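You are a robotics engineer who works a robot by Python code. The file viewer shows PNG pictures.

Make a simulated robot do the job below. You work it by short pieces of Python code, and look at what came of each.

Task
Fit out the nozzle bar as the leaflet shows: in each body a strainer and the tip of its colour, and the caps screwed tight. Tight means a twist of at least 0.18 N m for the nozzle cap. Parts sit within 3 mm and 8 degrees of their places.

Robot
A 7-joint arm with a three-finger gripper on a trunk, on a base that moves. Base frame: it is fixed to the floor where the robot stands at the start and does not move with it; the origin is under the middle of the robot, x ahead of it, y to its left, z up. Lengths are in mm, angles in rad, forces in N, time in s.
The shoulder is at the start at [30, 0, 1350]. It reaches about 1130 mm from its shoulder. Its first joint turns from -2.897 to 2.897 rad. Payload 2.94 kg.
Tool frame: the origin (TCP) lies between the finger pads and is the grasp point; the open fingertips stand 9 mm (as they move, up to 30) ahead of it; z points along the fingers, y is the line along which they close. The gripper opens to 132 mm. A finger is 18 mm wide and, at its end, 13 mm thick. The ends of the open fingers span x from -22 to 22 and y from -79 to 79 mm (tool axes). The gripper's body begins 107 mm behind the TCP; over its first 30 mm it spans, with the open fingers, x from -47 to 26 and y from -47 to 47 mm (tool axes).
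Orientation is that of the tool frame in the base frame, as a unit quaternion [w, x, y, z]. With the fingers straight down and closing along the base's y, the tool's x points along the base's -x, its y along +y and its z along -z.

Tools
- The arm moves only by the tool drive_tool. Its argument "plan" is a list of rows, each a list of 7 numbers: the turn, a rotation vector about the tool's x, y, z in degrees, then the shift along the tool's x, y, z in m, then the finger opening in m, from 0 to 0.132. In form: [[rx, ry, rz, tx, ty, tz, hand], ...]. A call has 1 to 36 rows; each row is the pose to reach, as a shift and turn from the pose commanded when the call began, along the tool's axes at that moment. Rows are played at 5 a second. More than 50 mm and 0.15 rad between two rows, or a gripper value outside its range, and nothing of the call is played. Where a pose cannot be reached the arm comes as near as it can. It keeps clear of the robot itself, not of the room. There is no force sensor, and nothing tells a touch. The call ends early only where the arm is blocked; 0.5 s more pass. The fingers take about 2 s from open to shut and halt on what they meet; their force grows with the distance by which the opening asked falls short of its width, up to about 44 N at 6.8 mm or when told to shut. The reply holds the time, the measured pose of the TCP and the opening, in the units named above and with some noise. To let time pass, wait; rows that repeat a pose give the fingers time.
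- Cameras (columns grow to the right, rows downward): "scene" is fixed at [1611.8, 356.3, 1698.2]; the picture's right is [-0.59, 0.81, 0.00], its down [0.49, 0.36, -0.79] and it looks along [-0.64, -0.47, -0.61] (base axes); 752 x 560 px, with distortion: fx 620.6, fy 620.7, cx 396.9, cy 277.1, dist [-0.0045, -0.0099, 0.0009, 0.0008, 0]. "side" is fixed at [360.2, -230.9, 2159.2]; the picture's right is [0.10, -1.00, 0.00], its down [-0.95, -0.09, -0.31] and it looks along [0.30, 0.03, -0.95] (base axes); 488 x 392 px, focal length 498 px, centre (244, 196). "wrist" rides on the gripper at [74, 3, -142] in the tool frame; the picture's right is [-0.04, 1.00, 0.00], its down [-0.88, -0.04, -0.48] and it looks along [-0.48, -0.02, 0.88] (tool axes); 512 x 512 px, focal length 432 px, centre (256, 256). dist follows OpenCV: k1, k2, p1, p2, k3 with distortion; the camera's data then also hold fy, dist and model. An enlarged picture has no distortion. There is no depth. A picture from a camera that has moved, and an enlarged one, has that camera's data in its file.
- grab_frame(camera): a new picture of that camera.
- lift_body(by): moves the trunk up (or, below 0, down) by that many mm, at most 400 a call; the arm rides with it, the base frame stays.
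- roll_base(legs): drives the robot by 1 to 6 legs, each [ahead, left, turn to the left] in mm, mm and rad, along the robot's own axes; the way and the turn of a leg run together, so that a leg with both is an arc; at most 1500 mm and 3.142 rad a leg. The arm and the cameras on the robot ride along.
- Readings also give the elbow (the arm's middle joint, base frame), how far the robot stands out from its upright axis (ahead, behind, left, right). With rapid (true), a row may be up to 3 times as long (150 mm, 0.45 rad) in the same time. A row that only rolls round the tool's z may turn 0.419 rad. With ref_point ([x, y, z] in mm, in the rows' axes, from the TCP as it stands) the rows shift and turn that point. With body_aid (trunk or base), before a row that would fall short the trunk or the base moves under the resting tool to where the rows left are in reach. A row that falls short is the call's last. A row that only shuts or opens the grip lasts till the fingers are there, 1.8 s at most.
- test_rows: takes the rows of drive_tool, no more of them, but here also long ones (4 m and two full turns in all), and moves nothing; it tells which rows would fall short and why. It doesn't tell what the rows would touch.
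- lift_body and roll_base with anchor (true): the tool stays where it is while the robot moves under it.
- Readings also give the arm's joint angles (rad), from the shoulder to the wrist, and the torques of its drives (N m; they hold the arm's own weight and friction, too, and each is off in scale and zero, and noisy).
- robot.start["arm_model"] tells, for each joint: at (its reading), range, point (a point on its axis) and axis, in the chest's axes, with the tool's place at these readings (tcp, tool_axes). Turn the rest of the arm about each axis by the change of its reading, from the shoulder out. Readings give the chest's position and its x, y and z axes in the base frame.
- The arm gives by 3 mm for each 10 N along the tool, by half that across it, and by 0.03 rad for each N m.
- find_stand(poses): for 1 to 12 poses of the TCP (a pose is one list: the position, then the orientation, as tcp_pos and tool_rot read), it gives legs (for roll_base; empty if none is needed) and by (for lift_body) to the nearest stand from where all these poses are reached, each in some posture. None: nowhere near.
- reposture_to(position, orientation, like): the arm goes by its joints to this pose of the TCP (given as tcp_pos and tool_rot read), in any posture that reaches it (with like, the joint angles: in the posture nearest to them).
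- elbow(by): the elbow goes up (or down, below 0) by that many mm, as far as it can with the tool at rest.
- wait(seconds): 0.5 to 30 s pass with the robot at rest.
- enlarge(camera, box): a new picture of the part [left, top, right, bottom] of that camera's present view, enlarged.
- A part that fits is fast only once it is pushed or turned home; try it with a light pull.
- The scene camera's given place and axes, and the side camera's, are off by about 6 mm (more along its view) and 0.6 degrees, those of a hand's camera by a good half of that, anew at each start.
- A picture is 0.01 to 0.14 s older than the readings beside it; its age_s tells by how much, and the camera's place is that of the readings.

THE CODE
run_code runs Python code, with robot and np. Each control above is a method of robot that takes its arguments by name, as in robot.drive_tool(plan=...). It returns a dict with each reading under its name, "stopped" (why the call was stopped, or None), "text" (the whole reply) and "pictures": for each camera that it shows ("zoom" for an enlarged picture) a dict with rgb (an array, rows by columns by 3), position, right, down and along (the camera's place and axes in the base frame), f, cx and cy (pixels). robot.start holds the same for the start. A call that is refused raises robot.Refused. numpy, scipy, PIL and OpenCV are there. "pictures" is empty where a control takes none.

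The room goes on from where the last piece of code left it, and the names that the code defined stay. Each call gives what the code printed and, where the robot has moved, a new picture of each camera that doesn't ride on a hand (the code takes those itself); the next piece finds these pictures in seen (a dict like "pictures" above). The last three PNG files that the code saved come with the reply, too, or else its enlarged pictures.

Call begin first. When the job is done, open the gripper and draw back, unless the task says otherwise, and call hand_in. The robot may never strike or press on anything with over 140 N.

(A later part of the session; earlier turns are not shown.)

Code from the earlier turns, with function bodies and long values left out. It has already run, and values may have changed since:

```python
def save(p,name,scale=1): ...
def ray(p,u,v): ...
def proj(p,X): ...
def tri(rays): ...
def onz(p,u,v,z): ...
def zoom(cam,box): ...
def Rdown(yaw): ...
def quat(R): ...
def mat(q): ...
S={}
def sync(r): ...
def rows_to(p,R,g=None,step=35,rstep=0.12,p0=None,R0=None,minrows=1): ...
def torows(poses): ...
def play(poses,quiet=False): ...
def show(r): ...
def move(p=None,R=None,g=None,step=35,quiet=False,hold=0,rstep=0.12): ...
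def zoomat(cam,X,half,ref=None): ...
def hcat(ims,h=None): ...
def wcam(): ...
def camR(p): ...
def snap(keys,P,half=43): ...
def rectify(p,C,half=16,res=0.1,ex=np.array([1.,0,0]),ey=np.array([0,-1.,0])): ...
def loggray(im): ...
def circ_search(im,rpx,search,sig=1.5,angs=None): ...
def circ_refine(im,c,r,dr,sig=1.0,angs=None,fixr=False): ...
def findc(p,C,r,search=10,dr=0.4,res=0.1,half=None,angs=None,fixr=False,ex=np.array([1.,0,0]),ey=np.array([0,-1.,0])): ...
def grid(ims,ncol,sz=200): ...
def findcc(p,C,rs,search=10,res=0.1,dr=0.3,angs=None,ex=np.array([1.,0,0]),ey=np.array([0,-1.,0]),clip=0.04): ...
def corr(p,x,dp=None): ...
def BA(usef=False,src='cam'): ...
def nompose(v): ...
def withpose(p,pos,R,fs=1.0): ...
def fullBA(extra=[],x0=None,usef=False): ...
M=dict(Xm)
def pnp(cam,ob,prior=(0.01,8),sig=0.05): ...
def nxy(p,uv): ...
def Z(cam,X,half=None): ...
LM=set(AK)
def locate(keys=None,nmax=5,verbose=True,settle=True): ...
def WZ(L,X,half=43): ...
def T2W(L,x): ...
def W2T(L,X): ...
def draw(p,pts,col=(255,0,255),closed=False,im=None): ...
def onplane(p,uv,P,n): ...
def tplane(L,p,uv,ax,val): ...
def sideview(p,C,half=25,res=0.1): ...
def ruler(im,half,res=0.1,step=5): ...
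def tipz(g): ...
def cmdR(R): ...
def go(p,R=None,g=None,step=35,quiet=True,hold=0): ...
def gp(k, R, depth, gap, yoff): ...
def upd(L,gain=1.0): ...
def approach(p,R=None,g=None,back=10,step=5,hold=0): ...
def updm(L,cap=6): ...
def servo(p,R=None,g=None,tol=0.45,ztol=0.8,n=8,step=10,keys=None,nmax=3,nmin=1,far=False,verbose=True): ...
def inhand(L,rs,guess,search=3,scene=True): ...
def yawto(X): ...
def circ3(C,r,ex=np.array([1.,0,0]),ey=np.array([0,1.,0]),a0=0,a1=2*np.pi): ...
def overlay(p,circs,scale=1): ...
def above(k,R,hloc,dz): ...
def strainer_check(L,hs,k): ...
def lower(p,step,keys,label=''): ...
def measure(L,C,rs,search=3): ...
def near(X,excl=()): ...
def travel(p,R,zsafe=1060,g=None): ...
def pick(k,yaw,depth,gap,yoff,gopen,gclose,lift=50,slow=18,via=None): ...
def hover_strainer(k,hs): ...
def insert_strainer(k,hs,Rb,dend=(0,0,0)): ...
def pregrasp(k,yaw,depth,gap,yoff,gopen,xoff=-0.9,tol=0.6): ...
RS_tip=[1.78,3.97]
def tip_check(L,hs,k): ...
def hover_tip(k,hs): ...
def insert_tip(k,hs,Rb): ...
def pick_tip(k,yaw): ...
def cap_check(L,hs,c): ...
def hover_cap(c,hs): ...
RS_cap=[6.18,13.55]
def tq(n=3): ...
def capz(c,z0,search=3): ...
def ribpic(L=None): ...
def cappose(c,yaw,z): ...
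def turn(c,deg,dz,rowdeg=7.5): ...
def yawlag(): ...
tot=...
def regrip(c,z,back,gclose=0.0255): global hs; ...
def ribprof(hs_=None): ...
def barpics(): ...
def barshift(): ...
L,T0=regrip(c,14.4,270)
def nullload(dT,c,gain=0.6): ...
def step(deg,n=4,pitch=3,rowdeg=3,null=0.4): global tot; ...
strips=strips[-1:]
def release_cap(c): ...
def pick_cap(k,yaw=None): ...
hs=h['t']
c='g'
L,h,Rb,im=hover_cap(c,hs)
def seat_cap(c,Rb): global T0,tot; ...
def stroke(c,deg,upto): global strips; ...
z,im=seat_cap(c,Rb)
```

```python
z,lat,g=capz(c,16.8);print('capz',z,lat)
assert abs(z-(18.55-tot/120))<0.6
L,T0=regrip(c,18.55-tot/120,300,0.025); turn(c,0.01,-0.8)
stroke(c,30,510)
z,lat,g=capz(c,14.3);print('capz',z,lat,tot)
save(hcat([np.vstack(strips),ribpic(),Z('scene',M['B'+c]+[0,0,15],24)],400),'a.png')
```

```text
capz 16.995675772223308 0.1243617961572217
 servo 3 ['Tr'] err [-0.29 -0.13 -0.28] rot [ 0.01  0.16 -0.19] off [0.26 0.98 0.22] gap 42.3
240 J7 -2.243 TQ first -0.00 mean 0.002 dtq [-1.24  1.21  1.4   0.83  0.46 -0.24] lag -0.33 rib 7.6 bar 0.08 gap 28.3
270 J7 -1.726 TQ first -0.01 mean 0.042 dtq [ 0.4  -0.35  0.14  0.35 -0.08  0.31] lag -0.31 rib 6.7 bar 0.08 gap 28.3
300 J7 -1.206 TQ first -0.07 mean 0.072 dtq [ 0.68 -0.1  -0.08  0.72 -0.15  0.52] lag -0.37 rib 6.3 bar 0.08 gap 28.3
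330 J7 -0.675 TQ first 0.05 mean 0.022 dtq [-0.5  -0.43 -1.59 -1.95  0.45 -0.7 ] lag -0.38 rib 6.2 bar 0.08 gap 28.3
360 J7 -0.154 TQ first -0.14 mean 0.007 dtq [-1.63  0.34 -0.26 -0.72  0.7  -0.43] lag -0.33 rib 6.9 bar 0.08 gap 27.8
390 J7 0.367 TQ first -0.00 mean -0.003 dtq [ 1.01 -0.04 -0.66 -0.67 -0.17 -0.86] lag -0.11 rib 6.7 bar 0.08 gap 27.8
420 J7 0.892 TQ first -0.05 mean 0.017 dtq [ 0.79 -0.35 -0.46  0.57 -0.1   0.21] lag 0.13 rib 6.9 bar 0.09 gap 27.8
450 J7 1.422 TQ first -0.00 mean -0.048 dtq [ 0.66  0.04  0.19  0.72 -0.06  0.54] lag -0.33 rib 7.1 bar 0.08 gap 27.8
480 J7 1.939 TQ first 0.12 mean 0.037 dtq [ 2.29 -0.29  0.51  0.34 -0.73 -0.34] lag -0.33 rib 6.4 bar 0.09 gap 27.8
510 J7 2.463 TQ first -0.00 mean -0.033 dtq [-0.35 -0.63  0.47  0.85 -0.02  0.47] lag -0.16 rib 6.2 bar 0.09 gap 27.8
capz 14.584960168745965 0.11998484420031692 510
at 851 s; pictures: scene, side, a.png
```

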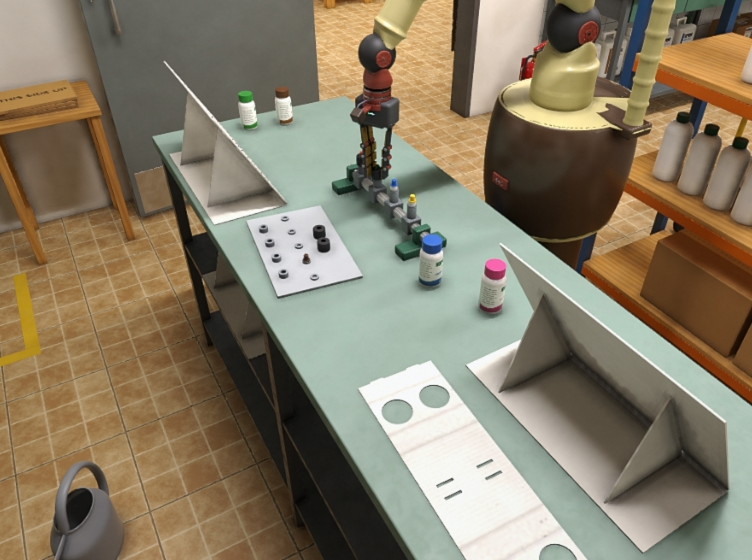

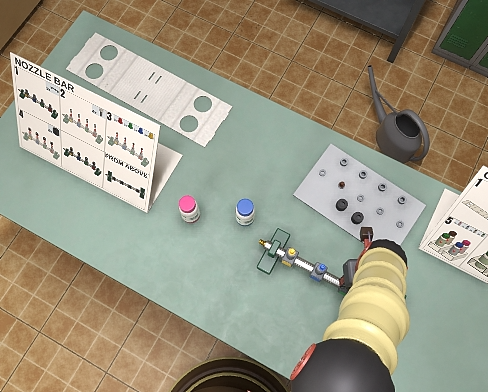

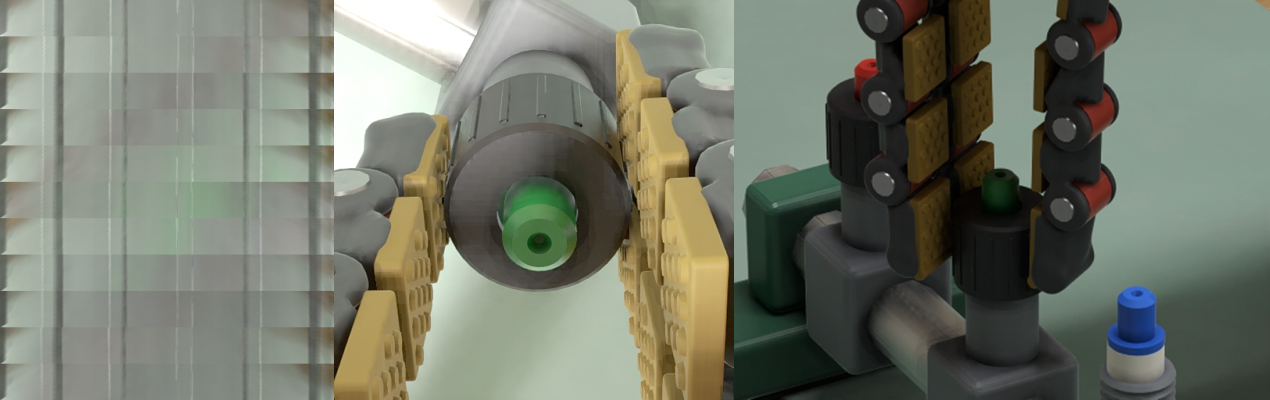

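```python
def tighten(c):
    global strips
    ph0,im=ribprof(); strips=[im]; slip=0; hi=0
    for i in range(26):
        d=10 if (tot<550 and hi==0) else 5
        t_,ph=step(d,4,pitch=3 if tot<590 else 0,null=0.4)
        sl=-((ph-ph0+11.25)%22.5-11.25); ph0=ph; slip+=sl
        if t_>0.15: hi=1
        if t_>0.30 or abs(barshift()).max()>1.5 or slip>25 or S['r']['joint angles'][6]>2.75: break
    print(' total',tot,'slip %.1f'%slip,'net %.1f'%(tot-slip),'torque %.2f'%t_)
L,T0=regrip(c,14.4,260,0.020); turn(c,0.01,-0.5)
tighten(c)
save(hcat([np.vstack(strips),ribpic(),Z('scene',M['B'+c]+[0,0,15],24)],400),'a.png')
```

```text
servo 3 ['Cg', 'Tb'] err [ 0.44  0.01 -0.36] rot [ 0.01  0.03 -0.38] off [0.39 0.7  0.75] gap 42.2
520 J7 -1.909 TQ first 0.02 mean -0.011 dtq [-1.02  0.65  0.29 -0.13  0.54 -0.1 ] lag 0.04 rib -2.4 bar 0.08 gap 28.0
530 J7 -1.73 TQ first 0.08 mean 0.009 dtq [-1.53  0.77  0.51 -0.09  0.43 -0.27] lag -0.15 rib -2.6 bar 0.08 gap 28.0
540 J7 -1.552 TQ first 0.03 mean 0.052 dtq [-1.58  0.49  0.6   0.39  0.63 -0.13] lag -0.02 rib -3.0 bar 0.08 gap 28.0
550 J7 -1.386 TQ first 0.09 mean 0.072 dtq [ 0.43  0.83  1.13  1.34 -0.01  0.41] lag 0.07 rib -3.4 bar 0.08 gap 28.0
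555 J7 -1.3 TQ first 0.10 mean 0.102 dtq [ 0.92  0.68 -0.55 -0.95 -0.26 -0.62] lag 0.10 rib -3.6 bar 0.08 gap 28.0
560 J7 -1.211 TQ first 0.25 mean 0.079 dtq [ 0.95  0.25 -0.63 -0.99 -0.06 -0.91] lag 0.17 rib -3.6 bar 0.08 gap 28.0
565 J7 -1.122 TQ first 0.22 mean 0.094 dtq [ 0.68 -0.27 -0.09  0.61  0.15  0.27] lag 0.06 rib -4.4 bar 0.08 gap 28.0
570 J7 -1.038 TQ first 0.28 mean 0.134 dtq [ 1.15  0.15 -0.71 -1.24 -0.22 -0.82] lag -0.27 rib -5.3 bar 0.09 gap 28.0
575 J7 -0.949 TQ first 0.23 mean 0.162 dtq [-1.29  0.49  0.02 -0.28  0.84 -0.46] lag -0.17 rib -5.8 bar 0.08 gap 28.0
580 J7 -0.881 TQ first 0.38 mean 0.197 dtq [-0.08  0.16 -0.97 -1.98  0.49 -1.05] lag 0.06 rib -7.5 bar 0.09 gap 28.0
585 J7 -0.798 TQ first 0.19 mean 0.069 dtq [ 0.07  0.52  0.54 -0.06  0.09 -0.25] lag 0.14 rib -11.0 bar 0.09 gap 28.0
590 J7 -0.707 TQ first 0.37 mean 0.234 dtq [ 2.36  0.75  1.41  1.26 -0.33  0.62] lag 0.22 rib 9.5 bar 0.09 gap 28.0
595 J7 -0.621 TQ first 0.44 mean 0.227 dtq [ 1.34  0.2  -0.23 -1.    0.14 -0.61] lag 0.26 rib 8.7 bar 0.09 gap 28.0
600 J7 -0.524 TQ first 0.43 mean 0.219 dtq [0.96 0.79 1.56 1.8  0.36 0.53] lag 0.26 rib 6.4 bar 0.08 gap 28.0
605 J7 -0.435 TQ first 0.58 mean 0.212 dtq [ 1.64  1.25  2.12  3.39 -0.08  1.46] lag 0.35 rib 4.1 bar 0.08 gap 28.0
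610 J7 -0.351 TQ first 0.55 mean 0.257 dtq [1.06 0.1  0.47 1.2  0.43 0.76] lag 0.31 rib 1.0 bar 0.07 gap 28.0
615 J7 -0.26 TQ first 0.56 mean 0.384 dtq [ 0.6  -0.18 -0.89 -0.73  0.76 -0.22] lag 0.63 rib -3.4 bar 0.07 gap 28.0
 total 615 slip 23.7 net 591.3 torque 0.38
at 917 s; pictures: scene, side, a.png
```

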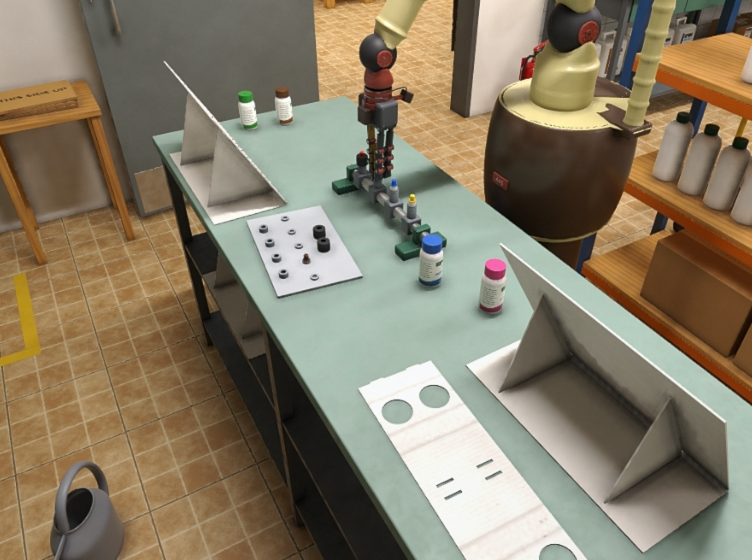

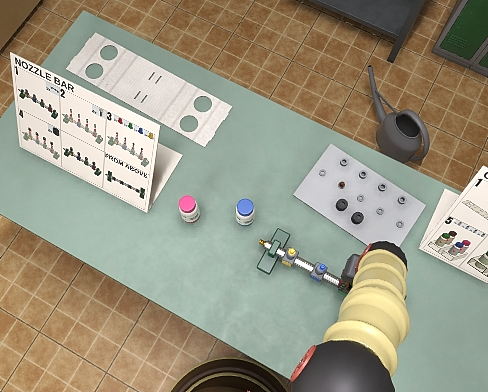

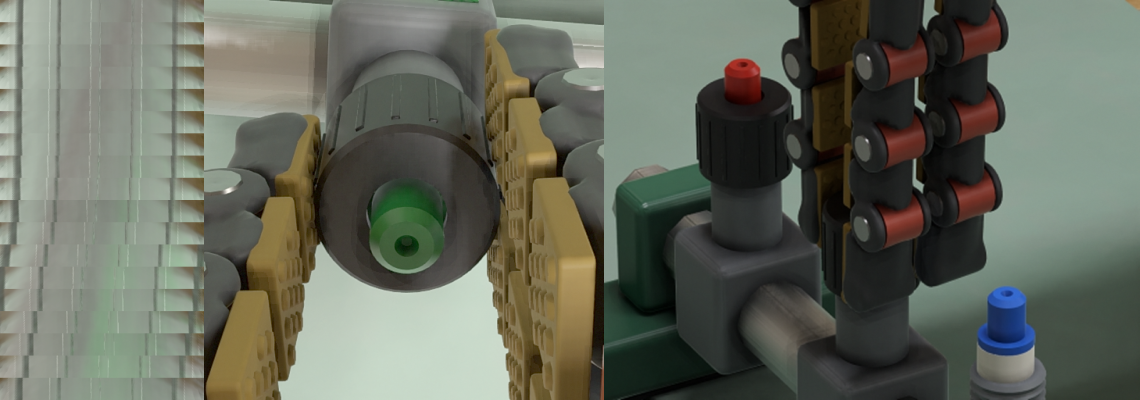

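```python
LM.discard('C'+c)
save(release_cap(c),'a.png')
L,h=pick_cap('c3'); hs=h['t']; c='b'
L,h,Rb,im=hover_cap(c,hs);save(im,'b.png')
```

```text
loc ['Tr'] res 0.001 tcp [ 552.49 -471.01 1034.75] vs cmd [0.14 1.32 1.01] rot vs cmd [ 0.2   0.11 -0.25] gap 43.6
 measure [ 554.44 -470.98  988.3 ] gap [0.01, 0.01] q 0.98 0.51 s 0.999
 tip top vs body [ 0.14 -0.11 24.34] cap top 14.05 lat 0.03
 servo 2 ['c3', 'c4'] err [-0.28  0.1  -0.02] rot [-0.17  0.12 -0.15] off [2.43 0.97 0.51] gap 41.7
 servo 2 ['c3', 'c4'] err [-0.31 -0.12 -0.51] rot [-0.14  0.1  -0.14] off [1.64 0.08 0.44] gap 41.7
loc ['c4'] res 0.0 tcp [ 776.65 -455.17  950.09] vs cmd [ 2.1  -1.5   1.86] rot vs cmd [ 0.18 -0.24 -0.21] gap 28.0
 inhand wrist-only [-0.52  0.44  7.24] s 0.993 q 0.93 | both [-0.6   0.4   7.42] gap [0.03, 0.03] q 0.57 s 0.991
 servo 2 ['Tg', 'c4', 'brown'] err [-0.41 -0.05  0.17] rot [ 0.13 -0.09 -0.02] off [-0.52 -0.69  1.73] gap 28.0
 servo 3 ['Tg', 'brown'] err [-0.27  0.21 -0.52] rot [ 0.11 -0.05 -0.02] off [ 0.2  -0.35  1.09] gap 28.0
 inhand wrist-only [-0.59  0.43  7.42] s 0.994 q 0.95 | both [-0.43  0.48  7.07] gap [0.04, 0.04] q 0.51 s 0.986
 cap top vs body [-0.26  0.22 49.98] mouth vs body [-0.24  0.27 25.98]
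at 949 s; pictures: scene, side, a.png, b.png
```

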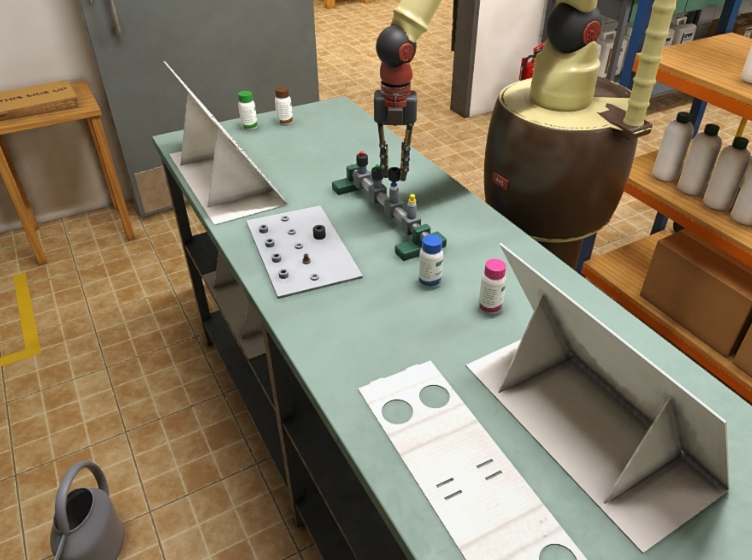

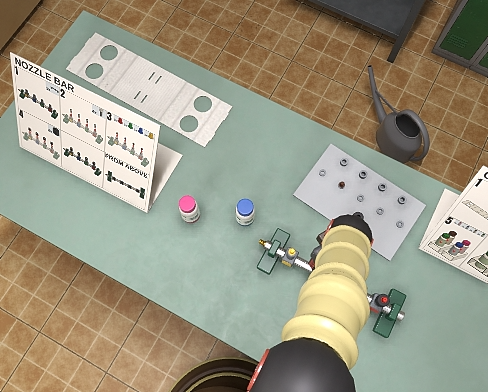

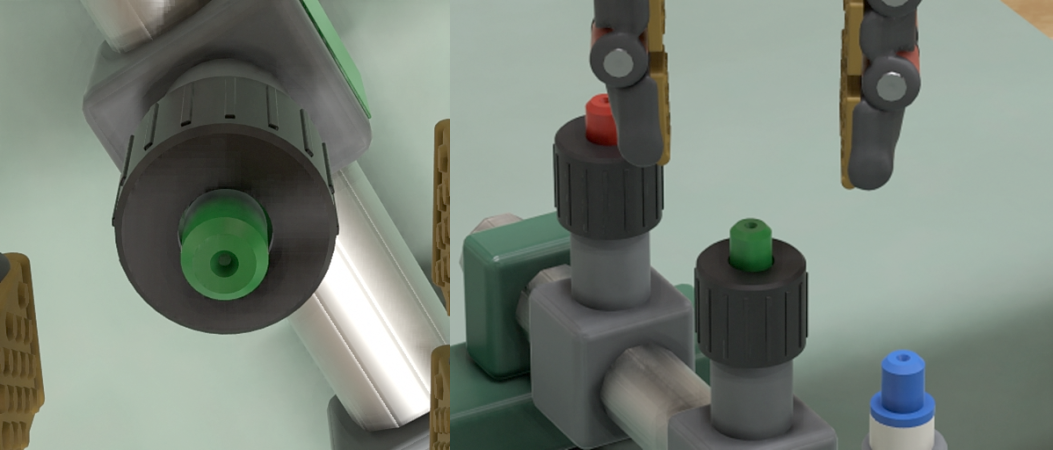

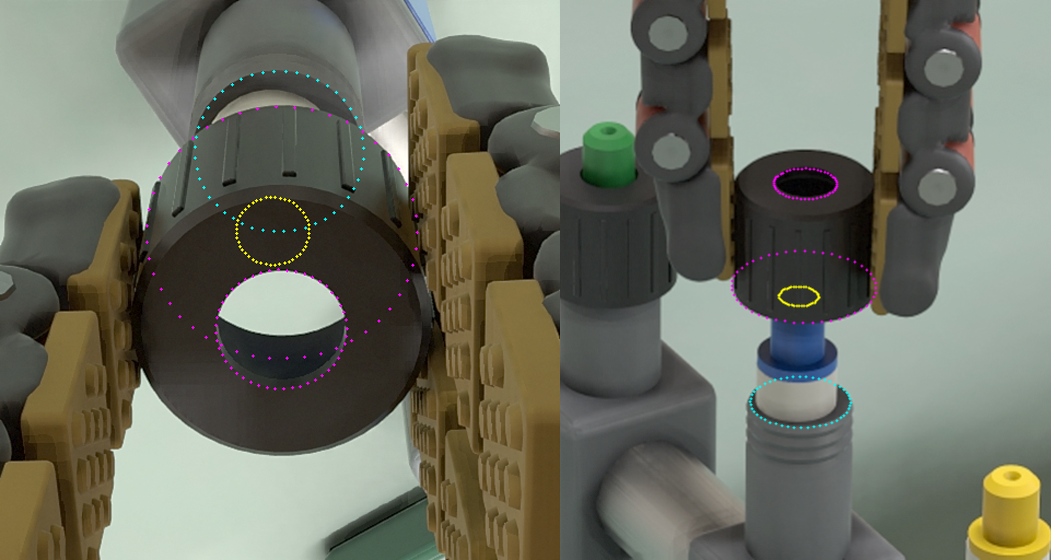

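```python
z,im=seat_cap(c,Rb); save(im,'a.png')
assert abs(z-18.55)<0.7
assert not stroke(c,30,500)
z,lat,g=capz(c,16.8);print('capz',z,lat)
assert abs(z-(18.55-tot/120))<0.7
L,T0=regrip(c,18.55-tot/120,300,0.025); turn(c,0.01,-0.8)
stroke(c,30,510)
z,lat,g=capz(c,14.3);print('capz',z,lat,tot)
save(hcat([np.vstack(strips),ribpic(),Z('scene',M['B'+c]+[0,0,15],24)],400),'b.png')
```

```text
servo 7 ['Tg', 'brown'] err [-0.22  0.2   0.94] rot [ 0.09  0.03 -0.04] off [1.26 0.23 0.97] gap 28.0
 T0 [  1.71 -16.19 -15.79  -8.77   0.07  -0.01  -0.12]
  33 ['Tg', 'brown'] err [-0.11 -0.1   0.77] capz 34.16 lat 0.03 dtq [ 0.1  -0.07 -0.05 -0.11  0.03 -0.02  0.02]
  28 ['Tg'] err [-0.18  0.58 -0.45] capz 27.45 lat 0.66 dtq [ 0.08 -0.18  0.04  0.31 -0.02 -0.04 -0.01]
  25 ['Tg'] err [ 0.59  0.21 -0.35] capz 24.44 lat 0.04 dtq [ 0.25 -0.05  0.31  0.47 -0.   -0.01 -0.04]
  22 ['Tg'] err [ 0.41  0.19 -0.12] capz 21.29 lat 0.15 dtq [ 0.2  -0.34 -0.46  0.82 -0.07 -0.03  0.  ]
  19.5 ['Tg'] err [-0.27 -0.15 -0.21] capz 19.56 lat 0.31 dtq [ 0.06  0.14  1.18  2.5  -0.07  0.83  0.  ]
  17.8 ['Tg'] err [ 0.13 -0.24  0.97] capz 18.55 lat 0.04 dtq [ 0.48  0.96  1.38  2.39 -0.08  0.88 -0.04]
  16.5 ['Tg'] err [ 0.25 -0.35  1.84] capz 18.56 lat 0.01 dtq [ 0.06  1.38  1.67  1.29 -0.03 -0.27  0.06]
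 cap top vs body [ 0.26 -0.34 18.34] mouth vs body [ 0.3  -0.32 -5.66]
30 J7 -0.494 TQ first -0.15 mean -0.003 dtq [ 0.67  1.33  1.94  2.43 -0.18  0.47] lag -0.16 rib 5.0 bar 0.05 gap 28.0
60 J7 0.028 TQ first 0.03 mean 0.067 dtq [ 0.24  0.91  2.05  2.89 -0.21  0.49] lag -0.11 rib 5.4 bar 0.05 gap 28.0
90 J7 0.559 TQ first -0.19 mean 0.027 dtq [-2.18  1.53  2.72  2.98  0.53  0.86] lag -0.16 rib 5.6 bar 0.04 gap 28.0
120 J7 1.079 TQ first 0.08 mean -0.013 dtq [-0.52  1.73  2.37  1.97  0.44 -0.15] lag -0.10 rib 5.9 bar 0.04 gap 28.0
150 J7 1.607 TQ first -0.06 mean 0.022 dtq [-0.55  0.9   1.72  0.95 -0.1  -0.29] lag -0.31 rib 5.6 bar 0.04 gap 28.0
180 J7 2.122 TQ first -0.12 mean 0.022 dtq [ 1.7   1.13  1.74  1.71 -0.6  -0.07] lag -0.24 rib 5.4 bar 0.04 gap 28.0
210 J7 2.653 TQ first 0.04 mean 0.052 dtq [-1.24  1.31  1.91  2.15  0.22  0.29] lag 0.03 rib 5.4 bar 0.04 gap 28.0
capz 16.88460772078622 0.02990712304182043
 servo 3 ['Cb', 'Tg'] err [-0.12  0.33 -0.58] rot [ 0.23 -0.04 -0.31] off [0.72 0.83 1.39] gap 42.4
240 J7 -2.058 TQ first -0.08 mean -0.028 dtq [-0.76 -0.15 -0.22  0.49  0.45  0.54] lag -0.20 rib -7.7 bar 0.04 gap 27.7
270 J7 -1.532 TQ first -0.13 mean -0.103 dtq [-0.91 -0.26 -0.    0.14  0.51  0.33] lag -0.12 rib -8.0 bar 0.04 gap 27.7
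300 J7 -1.009 TQ first -0.05 mean -0.043 dtq [ 0.55 -0.68 -1.71 -1.81  0.16 -0.6 ] lag -0.07 rib -8.2 bar 0.04 gap 27.7
330 J7 -0.492 TQ first -0.03 mean -0.023 dtq [ 0.74 -1.35 -3.42 -2.74  0.1  -0.7 ] lag 0.03 rib -8.9 bar 0.04 gap 27.7
360 J7 0.033 TQ first -0.19 mean -0.083 dtq [-0.65 -1.66 -2.63 -3.    0.54 -0.97] lag -0.13 rib -8.1 bar 0.04 gap 27.7
390 J7 0.552 TQ first -0.04 mean -0.048 dtq [-0.27 -2.13 -2.67 -2.55  0.17 -0.84] lag -0.08 rib -8.2 bar 0.04 gap 27.7
420 J7 1.082 TQ first -0.13 mean -0.063 dtq [ 0.37 -2.37 -2.61 -2.91 -0.15 -0.89] lag 0.00 rib -7.6 bar 0.04 gap 27.7
450 J7 1.607 TQ first -0.07 mean 0.007 dtq [ 2.08 -1.76 -2.2  -1.94 -0.57 -0.39] lag -0.42 rib -7.9 bar 0.05 gap 27.7
480 J7 2.124 TQ first -0.09 mean -0.093 dtq [ 0.73 -1.3  -1.47  0.23 -0.13  0.8 ] lag 0.00 rib -8.0 bar 0.04 gap 27.7
510 J7 2.651 TQ first -0.05 mean -0.013 dtq [ 2.15 -1.74 -1.52 -0.62 -0.72  0.22] lag -0.18 rib -8.4 bar 0.04 gap 27.7
capz 14.428013571470842 0.08025746715352454 510
at 1036 s; pictures: scene, side, a.png, b.png
```

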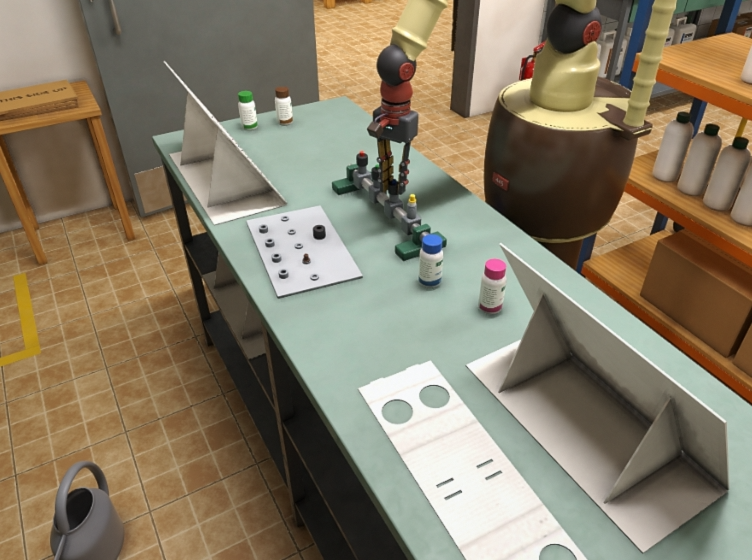

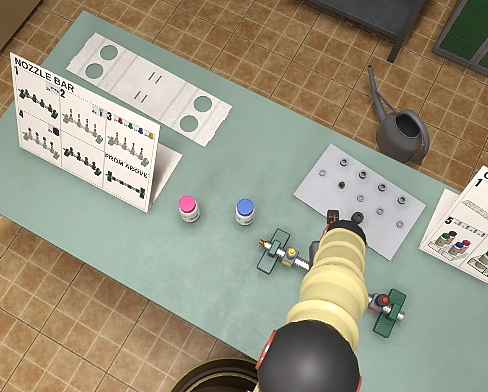

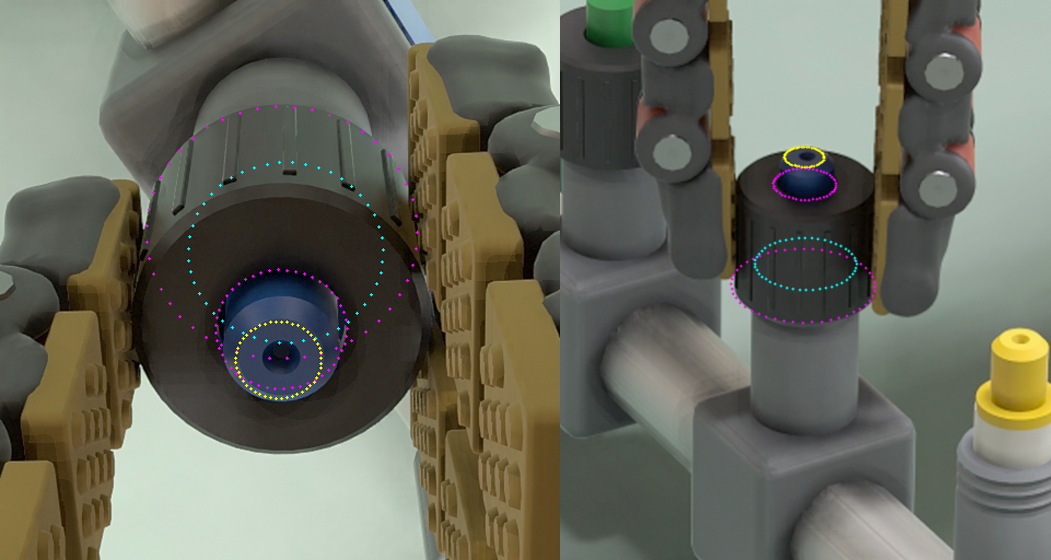

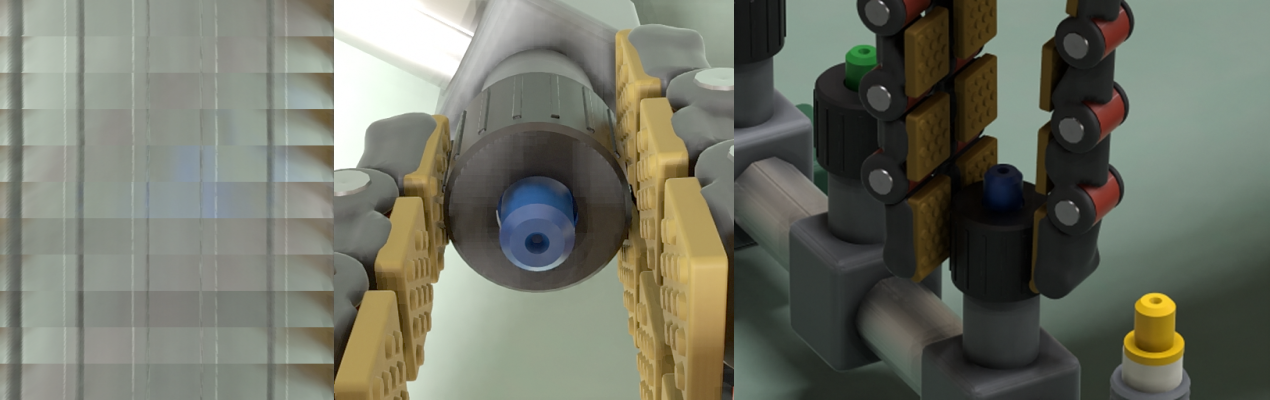

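```python
L,T0=regrip(c,14.4,260,0.020); print(T0); turn(c,0.01,-0.5)
tighten(c)
save(hcat([np.vstack(strips),ribpic(),Z('scene',M['B'+c]+[0,0,15],24)],400),'a.png')
```

```text
servo 5 ['Cb', 'Ty'] err [0.2  0.52 0.32] rot [-0.27 -0.02 -0.14] off [1.25 0.99 1.97] gap 42.6
[  1.85 -16.47 -15.77  -8.38   0.01  -0.01  -0.14]
520 J7 -1.721 TQ first 0.06 mean 0.032 dtq [ 0.65  1.51  2.19  1.91 -0.09  0.48] lag -0.20 rib 3.7 bar 0.05 gap 28.2
530 J7 -1.552 TQ first 0.12 mean 0.005 dtq [ 1.48  1.64  1.38  0.66 -0.56 -0.01] lag -0.02 rib 2.6 bar 0.05 gap 28.2
540 J7 -1.372 TQ first 0.18 mean 0.065 dtq [-0.97  1.46  1.55  1.05  0.45  0.05] lag -0.14 rib 2.6 bar 0.05 gap 28.2
550 J7 -1.201 TQ first 0.11 mean 0.132 dtq [ 0.42  1.39  1.9   2.05 -0.17  0.33] lag 0.04 rib 2.3 bar 0.05 gap 28.2
555 J7 -1.108 TQ first 0.20 mean 0.067 dtq [-1.08  1.64  1.67  1.23  0.5   0.11] lag -0.14 rib 1.3 bar 0.04 gap 28.2
560 J7 -1.014 TQ first 0.27 mean 0.115 dtq [-0.68  1.23  1.79  1.08  0.67  0.03] lag -0.05 rib 1.0 bar 0.04 gap 28.2
565 J7 -0.923 TQ first 0.17 mean 0.177 dtq [0.36 1.51 2.34 1.94 0.15 0.39] lag 0.16 rib 0.7 bar 0.04 gap 28.2
570 J7 -0.848 TQ first 0.26 mean 0.145 dtq [0.33 1.61 2.46 2.34 0.02 0.35] lag 0.05 rib 0.0 bar 0.04 gap 28.2
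575 J7 -0.761 TQ first 0.26 mean 0.167 dtq [ 0.19  1.39  1.83  0.97  0.13 -0.45] lag -0.21 rib -0.4 bar 0.04 gap 28.2
580 J7 -0.688 TQ first 0.40 mean 0.115 dtq [ 1.83  1.57  1.74  1.27 -0.23 -0.14] lag 0.21 rib -1.4 bar 0.04 gap 28.2
585 J7 -0.606 TQ first 0.51 mean 0.198 dtq [ 1.45  1.44  1.83  1.08 -0.28 -0.18] lag 0.29 rib -4.5 bar 0.04 gap 28.2
590 J7 -0.52 TQ first 0.43 mean 0.200 dtq [ 2.36  2.26  2.41  1.47 -0.28 -0.26] lag 0.23 rib -6.3 bar 0.04 gap 28.2
595 J7 -0.433 TQ first 0.45 mean 0.312 dtq [ 0.49  1.32  1.63  0.86  0.2  -0.34] lag 0.24 rib -8.1 bar 0.04 gap 28.2
 total 595 slip 12.1 net 582.9 torque 0.31
at 1095 s; pictures: scene, side, a.png
```

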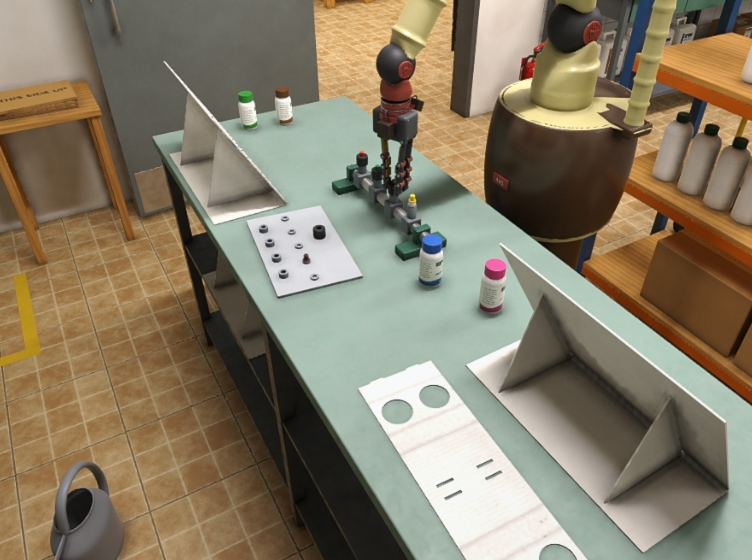

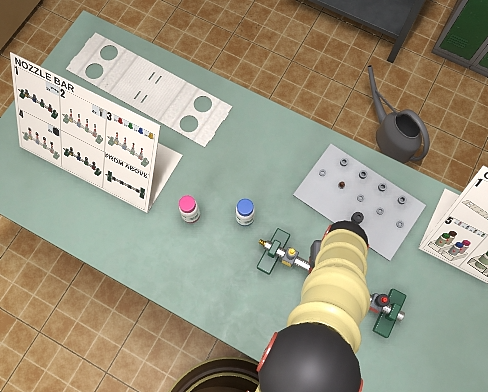

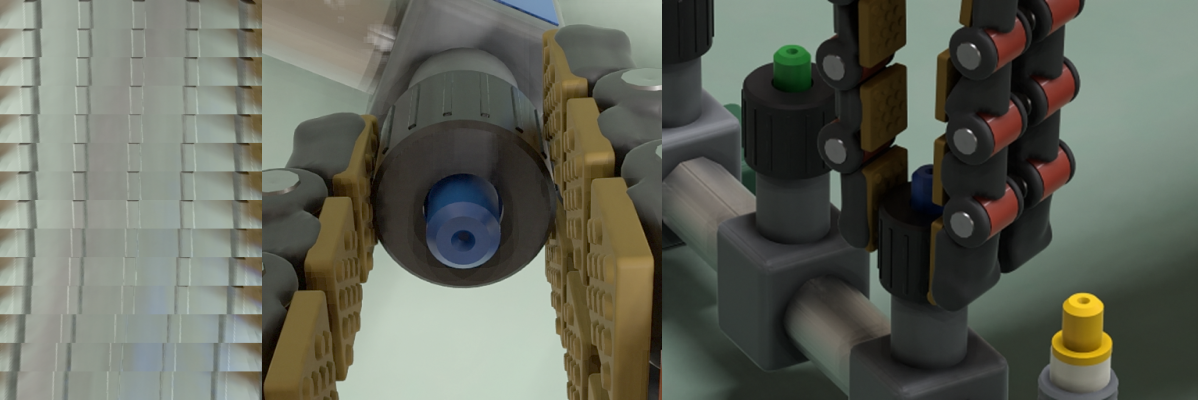

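```python
for i in range(2): t_,ph=step(5,4,pitch=0)
LM.discard('C'+c)
save(release_cap(c),'a.png')
L,h=pick_cap('c4'); hs=h['t']; c='y'
L,h,Rb,im=hover_cap(c,hs);save(im,'b.png')
```

```text
600 J7 -0.349 TQ first 0.45 mean 0.333 dtq [ 0.14  1.53  1.56  0.88  0.34 -0.31] lag 0.20 rib -7.6 bar 0.04 gap 27.6
605 J7 -0.25 TQ first 0.36 mean 0.137 dtq [ 2.44  1.5   2.25  1.83 -0.1   0.03] lag 0.21 rib -10.1 bar 0.04 gap 28.1
loc ['Tg', 'c4', 'brown'] res 0.039 tcp [ 584.87 -397.82 1034.36] vs cmd [1.58 0.61 1.87] rot vs cmd [ 0.18 -0.14 -0.08] gap 43.5
 measure [ 585.25 -397.34  988.05] gap [0.14, 0.14] q 0.94 0.50 s 0.998
 tip top vs body [-0.   -0.26 24.12] cap top 13.98 lat 0.01
 servo 2 ['c4', 'brown'] err [-0.65 -0.44  0.81] rot [-0.22 -0.07 -0.14] off [-0.96  0.93  1.1 ] gap 41.5
 servo 10 ['c4', 'brown'] err [ 0.37 -0.36 -0.23] rot [-0.19 -0.13 -0.16] off [0.41 0.48 1.63] gap 41.5
loc ['brown'] res 0.0 tcp [ 743.81 -497.09  950.57] vs cmd [ 0.35 -0.08  3.51] rot vs cmd [-0.23 -0.08 -0.17] gap 28.0
 inhand wrist-only [-0.21  0.42  7.52] s 0.993 q 1.00 | both [-0.61  0.36  8.35] gap [0.04, 0.04] q 0.47 s 0.987
 servo 2 ['Tb'] err [-0.09  0.39 -0.78] rot [ 0.24 -0.19 -0.22] off [0.63 1.33 0.97] gap 28.0
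 servo 3 ['Tb'] err [ 0.1  -0.1   0.31] rot [ 0.32 -0.23 -0.3 ] off [0.88 1.03 1.72] gap 28.0
 inhand wrist-only [-0.58  0.42  8.35] s 0.999 q 0.95 | both [-0.32  0.57  7.81] gap [0.14, 0.14] q 0.49 s 0.987
 cap top vs body [ 0.14 -0.06 50.82] mouth vs body [ 0.24  0.07 26.82]
at 1142 s; pictures: scene, side, a.png, b.png
```

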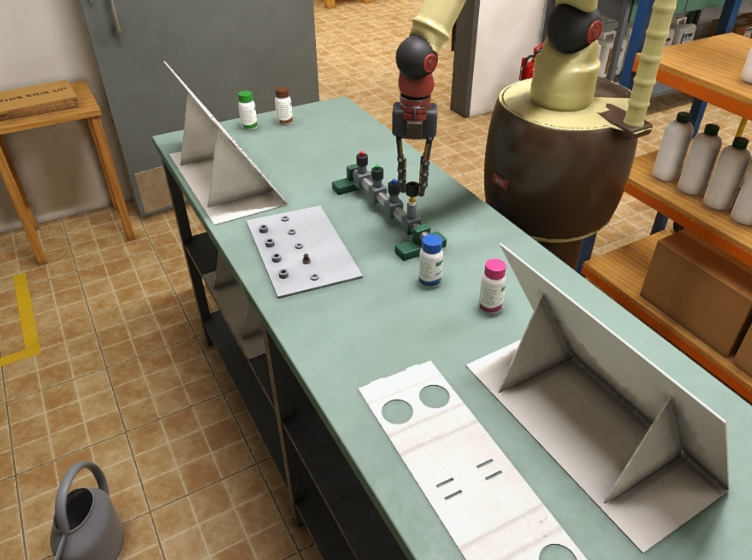

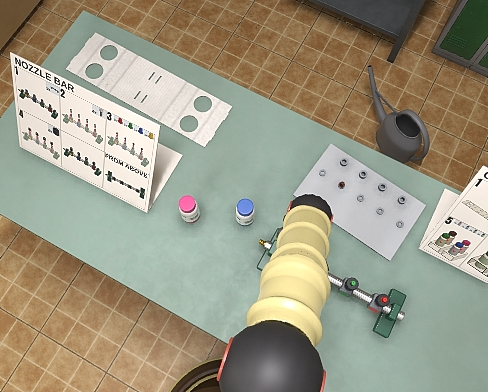

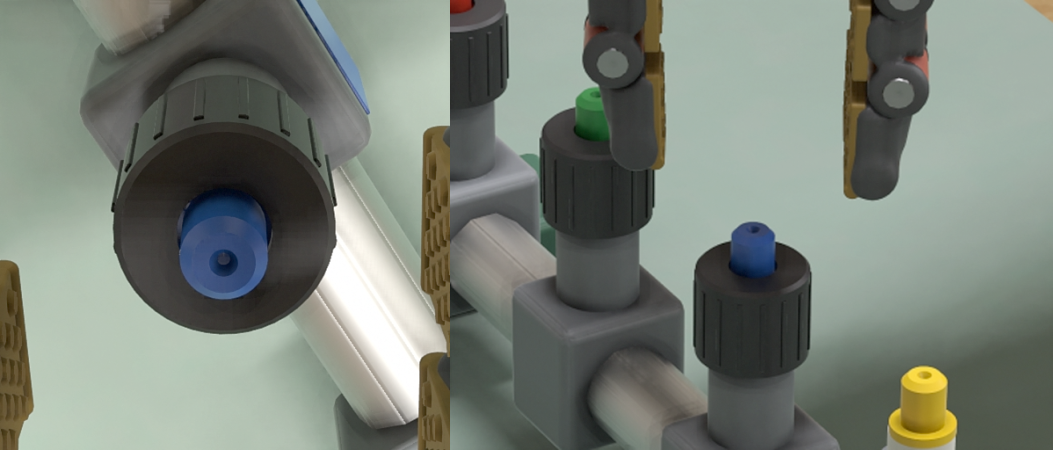

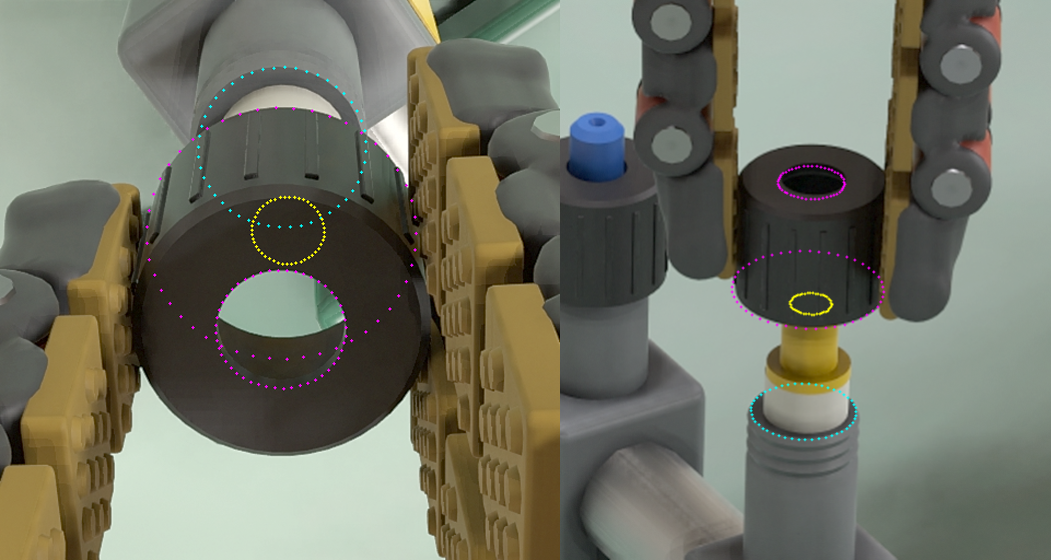

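```python
hs=(hs+h['t'])/2
z,im=seat_cap(c,Rb); save(im,'a.png')
assert abs(z-18.55)<0.7
assert not stroke(c,25,500)
z,lat,g=capz(c,16.8);print('capz',z,lat)
assert abs(z-(18.55-tot/120))<0.7
L,T0=regrip(c,18.55-tot/120,305,0.025); turn(c,0.01,-0.8)
stroke(c,30,510)
z,lat,g=capz(c,14.3);print('capz',z,lat,tot)
save(hcat([np.vstack(strips),ribpic(),Z('scene',M['B'+c]+[0,0,15],24)],400),'b.png')
```

```text
servo 4 ['Tb'] err [-0.15 -0.54 -0.15] rot [ 0.33 -0.09 -0.19] off [1.22 0.18 1.75] gap 28.0
 T0 [  1.73 -16.54 -16.03  -8.86   0.09  -0.04  -0.13]
  33 ['Tb'] err [0.37 0.16 0.3 ] capz 33.22 lat 0.41 dtq [ 0.56 -0.15  0.15  0.24 -0.01  0.03  0.01]
  28 ['Tb'] err [-0.81  0.59 -0.68] capz 28.18 lat 1.50 dtq [ 0.2   0.05 -0.12  0.55  0.03 -0.    0.05]
  25 ['Tb'] err [-0.09  1.03  1.35] capz 25.93 lat 0.99 dtq [ 0.    0.23  0.22  0.59  0.04  0.08 -0.04]
  22 ['Tb'] err [-0.1  -0.65 -0.36] capz 22.79 lat 0.16 dtq [ 0.4  -0.28  0.43  0.69  0.03  0.    0.06]
  19.5 ['Tb'] err [ 0.04 -0.1  -0.26] capz 19.66 lat 0.14 dtq [-0.34 -0.3  -0.13  0.39  0.06  0.   -0.  ]
  17.8 ['Tb'] err [ 0.12 -0.1   1.06] capz 18.55 lat 0.01 dtq [-1.64  0.31  0.62  0.79  0.76  0.   -0.08]
  16.5 ['Tb'] err [ 0.21 -0.13  2.37] capz 18.51 lat 0.01 dtq [-0.48  0.73  0.45  0.07  0.28 -0.72 -0.06]
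 cap top vs body [ 0.21 -0.13 18.87] mouth vs body [ 0.21 -0.13 -5.13]
25 J7 -0.389 TQ first 0.08 mean 0.037 dtq [-0.14  1.47  2.21  2.05  0.03 -0.17] lag -0.27 rib -10.1 bar 0.03 gap 28.0
50 J7 0.061 TQ first -0.16 mean 0.002 dtq [-2.22  1.35  2.02  3.05  0.61  0.53] lag -0.28 rib -9.8 bar 0.03 gap 28.0
75 J7 0.485 TQ first 0.06 mean 0.037 dtq [-0.02  1.34  1.49  1.75  0.11  0.26] lag -0.15 rib -9.5 bar 0.03 gap 28.0
100 J7 0.93 TQ first 0.06 mean 0.032 dtq [-1.71  1.9   1.56  0.86  0.55 -0.47] lag -0.15 rib -9.9 bar 0.03 gap 28.0
125 J7 1.365 TQ first 0.07 mean -0.048 dtq [-0.43  0.45  0.56  0.33  0.32 -0.88] lag -0.10 rib -9.8 bar 0.03 gap 28.0
150 J7 1.796 TQ first 0.03 mean -0.048 dtq [0.12 0.4  1.95 2.76 0.13 0.56] lag 0.02 rib -9.8 bar 0.03 gap 28.0
175 J7 2.239 TQ first -0.11 mean 0.037 dtq [-0.14  1.32  2.84  2.8  -0.13  0.41] lag -0.36 rib -10.7 bar 0.03 gap 28.0
200 J7 2.67 TQ first -0.05 mean -0.038 dtq [ 1.75  0.56  1.37  1.34 -0.77  0.18] lag -0.25 rib -10.9 bar 0.03 gap 28.0
capz 16.919999733391023 0.04712732646201605
 servo 4 ['Cy', 'Tb'] err [-0.52  0.11 -0.02] rot [ 0.11  0.13 -0.23] off [1.13 0.87 2.34] gap 42.3
230 J7 -2.149 TQ first -0.01 mean -0.015 dtq [ 1.71  1.21  1.44  1.3  -0.6   0.45] lag -0.24 rib 3.4 bar 0.03 gap 28.0
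260 J7 -1.613 TQ first 0.03 mean -0.025 dtq [-0.47  0.29 -0.21 -0.79  0.14 -0.88] lag -0.18 rib 3.5 bar 0.03 gap 28.0
290 J7 -1.087 TQ first 0.03 mean 0.020 dtq [ 0.2   0.98  1.89  2.25 -0.08  0.88] lag -0.10 rib 2.9 bar 0.03 gap 28.0
320 J7 -0.555 TQ first -0.03 mean 0.000 dtq [-2.36  0.65  1.03  1.02  0.89  0.76] lag -0.10 rib 2.9 bar 0.02 gap 28.0
350 J7 -0.03 TQ first -0.16 mean 0.055 dtq [-2.24  0.48  1.19  1.55  0.74  0.79] lag -0.37 rib 3.1 bar 0.02 gap 28.0
380 J7 0.492 TQ first -0.03 mean -0.010 dtq [-2.18  0.88  1.    1.46  0.6   0.78] lag -0.04 rib 3.4 bar 0.03 gap 28.0
410 J7 1.016 TQ first -0.03 mean -0.065 dtq [-1.86 -0.49 -0.56 -1.34  0.85 -0.6 ] lag -0.24 rib 3.7 bar 0.02 gap 28.0
440 J7 1.525 TQ first 0.07 mean -0.075 dtq [ 0.28 -0.96 -1.17 -2.03 -0.17 -0.69] lag 0.04 rib 3.9 bar 0.03 gap 28.0
470 J7 2.059 TQ first -0.06 mean -0.015 dtq [-1.83 -1.09 -2.05 -2.69  0.7  -1.33] lag -0.20 rib 3.1 bar 0.03 gap 28.0
500 J7 2.578 TQ first 0.17 mean 0.030 dtq [ 0.69 -1.04 -1.66 -2.09 -0.28 -0.73] lag -0.28 rib 2.3 bar 0.03 gap 28.0
capz 14.407142633642593 0.02301574953854749 500
at 1228 s; pictures: scene, side, a.png, b.png
```

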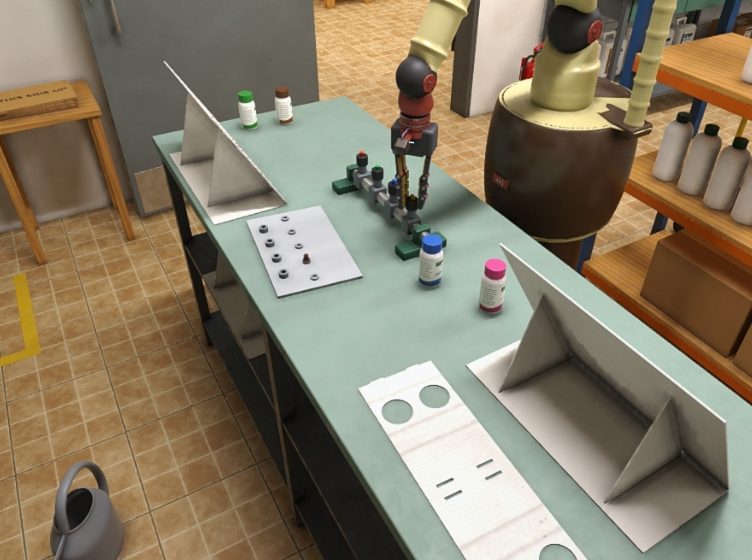

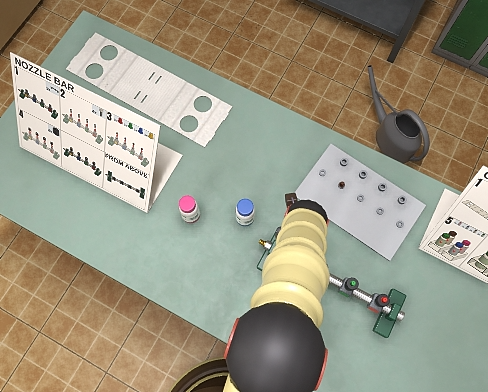

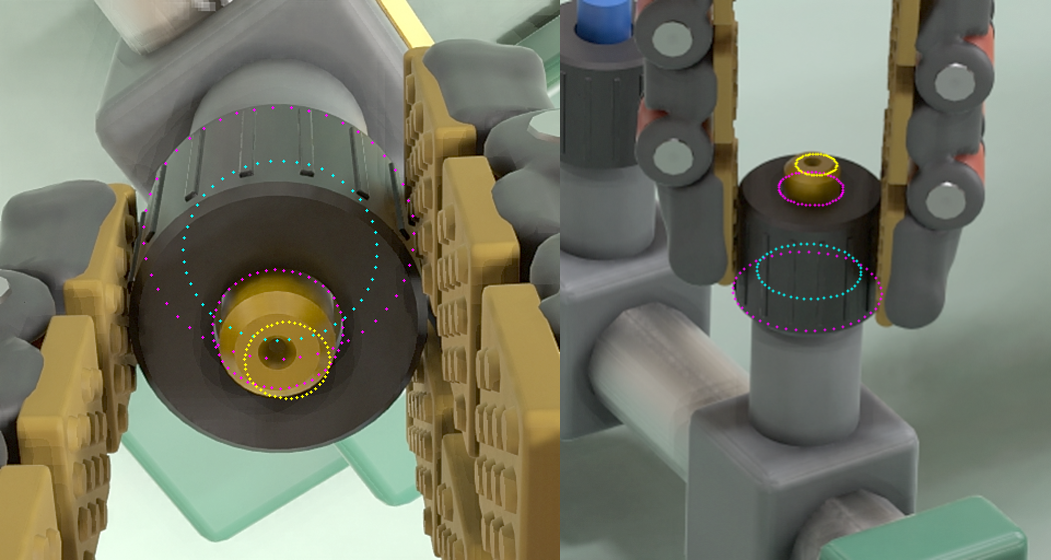

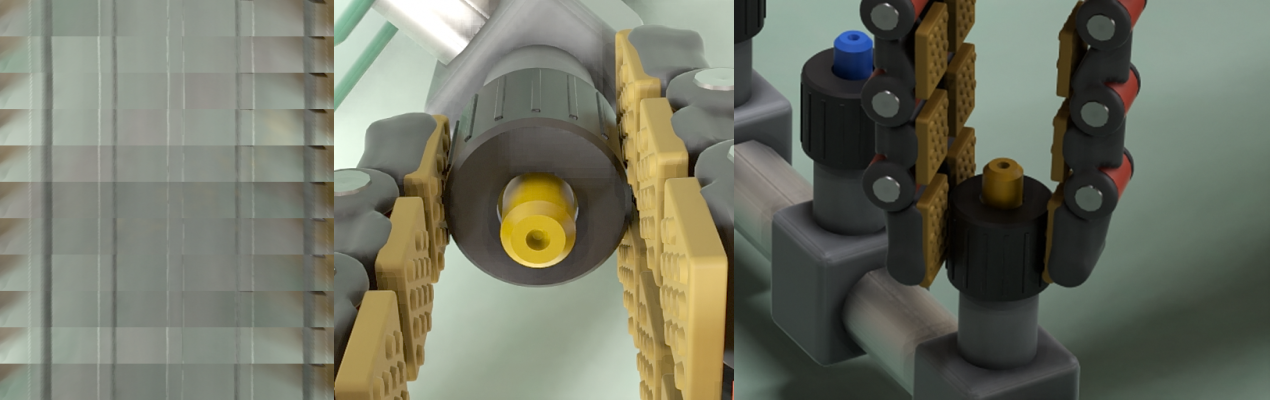

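```python
L,T0=regrip(c,14.4,260,0.020); print(T0); turn(c,0.01,-0.5)
tighten(c)
save(hcat([np.vstack(strips),ribpic(),Z('scene',M['B'+c]+[0,0,15],24)],400),'a.png')
```

```text
servo 3 ['Cy', 'Tb'] err [ 0.18 -0.53  0.32] rot [ 0.28  0.01 -0.1 ] off [1.93 1.2  2.86] gap 42.2
[  1.74 -16.93 -15.91  -8.23  -0.01  -0.05  -0.11]
510 J7 -1.796 TQ first -0.13 mean -0.012 dtq [ 0.3   0.38  1.05  1.61 -0.04  0.98] lag -0.18 rib -7.2 bar 0.03 gap 28.0
520 J7 -1.623 TQ first 0.16 mean 0.040 dtq [ 0.48  0.4   1.16  1.7  -0.09  1.05] lag 0.07 rib -7.3 bar 0.02 gap 28.0
530 J7 -1.447 TQ first -0.04 mean 0.050 dtq [ 0.6   0.8   1.7   1.76 -0.14  0.79] lag -0.14 rib -7.4 bar 0.02 gap 28.0
540 J7 -1.267 TQ first 0.13 mean 0.043 dtq [-1.5   1.52  2.09  1.12  0.61  0.24] lag -0.09 rib -7.5 bar 0.03 gap 28.0
550 J7 -1.091 TQ first 0.11 mean 0.035 dtq [ 2.08  0.78  1.11  0.85 -0.64  0.12] lag -0.03 rib -7.6 bar 0.02 gap 28.0
555 J7 -1.004 TQ first 0.11 mean 0.063 dtq [ 2.07  0.39  0.69  0.79 -0.47  0.35] lag -0.15 rib -7.9 bar 0.02 gap 28.0
560 J7 -0.909 TQ first 0.08 mean 0.090 dtq [-0.31 -0.52 -1.54 -2.02  0.15 -0.78] lag -0.18 rib -8.6 bar 0.02 gap 28.0
565 J7 -0.833 TQ first 0.20 mean 0.080 dtq [ 0.33 -0.33 -1.11 -2.09  0.31 -1.18] lag 0.04 rib -9.1 bar 0.02 gap 28.0
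570 J7 -0.75 TQ first 0.21 mean 0.098 dtq [ 2.4  -0.06 -0.49 -0.97 -0.54 -0.65] lag 0.25 rib -9.1 bar 0.02 gap 28.0
575 J7 -0.658 TQ first 0.29 mean 0.130 dtq [ 2.16  0.1  -0.73 -1.04 -0.35 -0.58] lag 0.31 rib -9.2 bar 0.02 gap 28.0
580 J7 -0.579 TQ first 0.24 mean 0.155 dtq [-1.47  0.75  0.02 -0.18  0.9  -0.33] lag 0.10 rib 10.9 bar 0.02 gap 28.0
585 J7 -0.496 TQ first 0.42 mean 0.190 dtq [1.61 0.91 1.76 1.42 0.01 0.39] lag 0.29 rib -11.2 bar 0.02 gap 28.0
590 J7 -0.414 TQ first 0.42 mean 0.248 dtq [ 2.54  0.54  0.61  0.62 -0.44  0.58] lag 0.17 rib 9.7 bar 0.02 gap 28.0
595 J7 -0.321 TQ first 0.35 mean 0.198 dtq [-1.05  0.04  0.28  0.71  1.03  0.53] lag 0.33 rib 7.9 bar 0.02 gap 28.0
600 J7 -0.239 TQ first 0.51 mean 0.273 dtq [ 0.76  0.43  0.05 -0.64  0.43 -0.83] lag 0.59 rib 7.7 bar 0.02 gap 27.6
605 J7 -0.15 TQ first 0.58 mean 0.522 dtq [ 2.82  0.03 -0.21  0.33  0.09  0.11] lag 0.60 rib 2.8 bar 0.02 gap 27.9
 total 605 slip 12.8 net 592.2 torque 0.52
at 1292 s; pictures: scene, side, a.png
```

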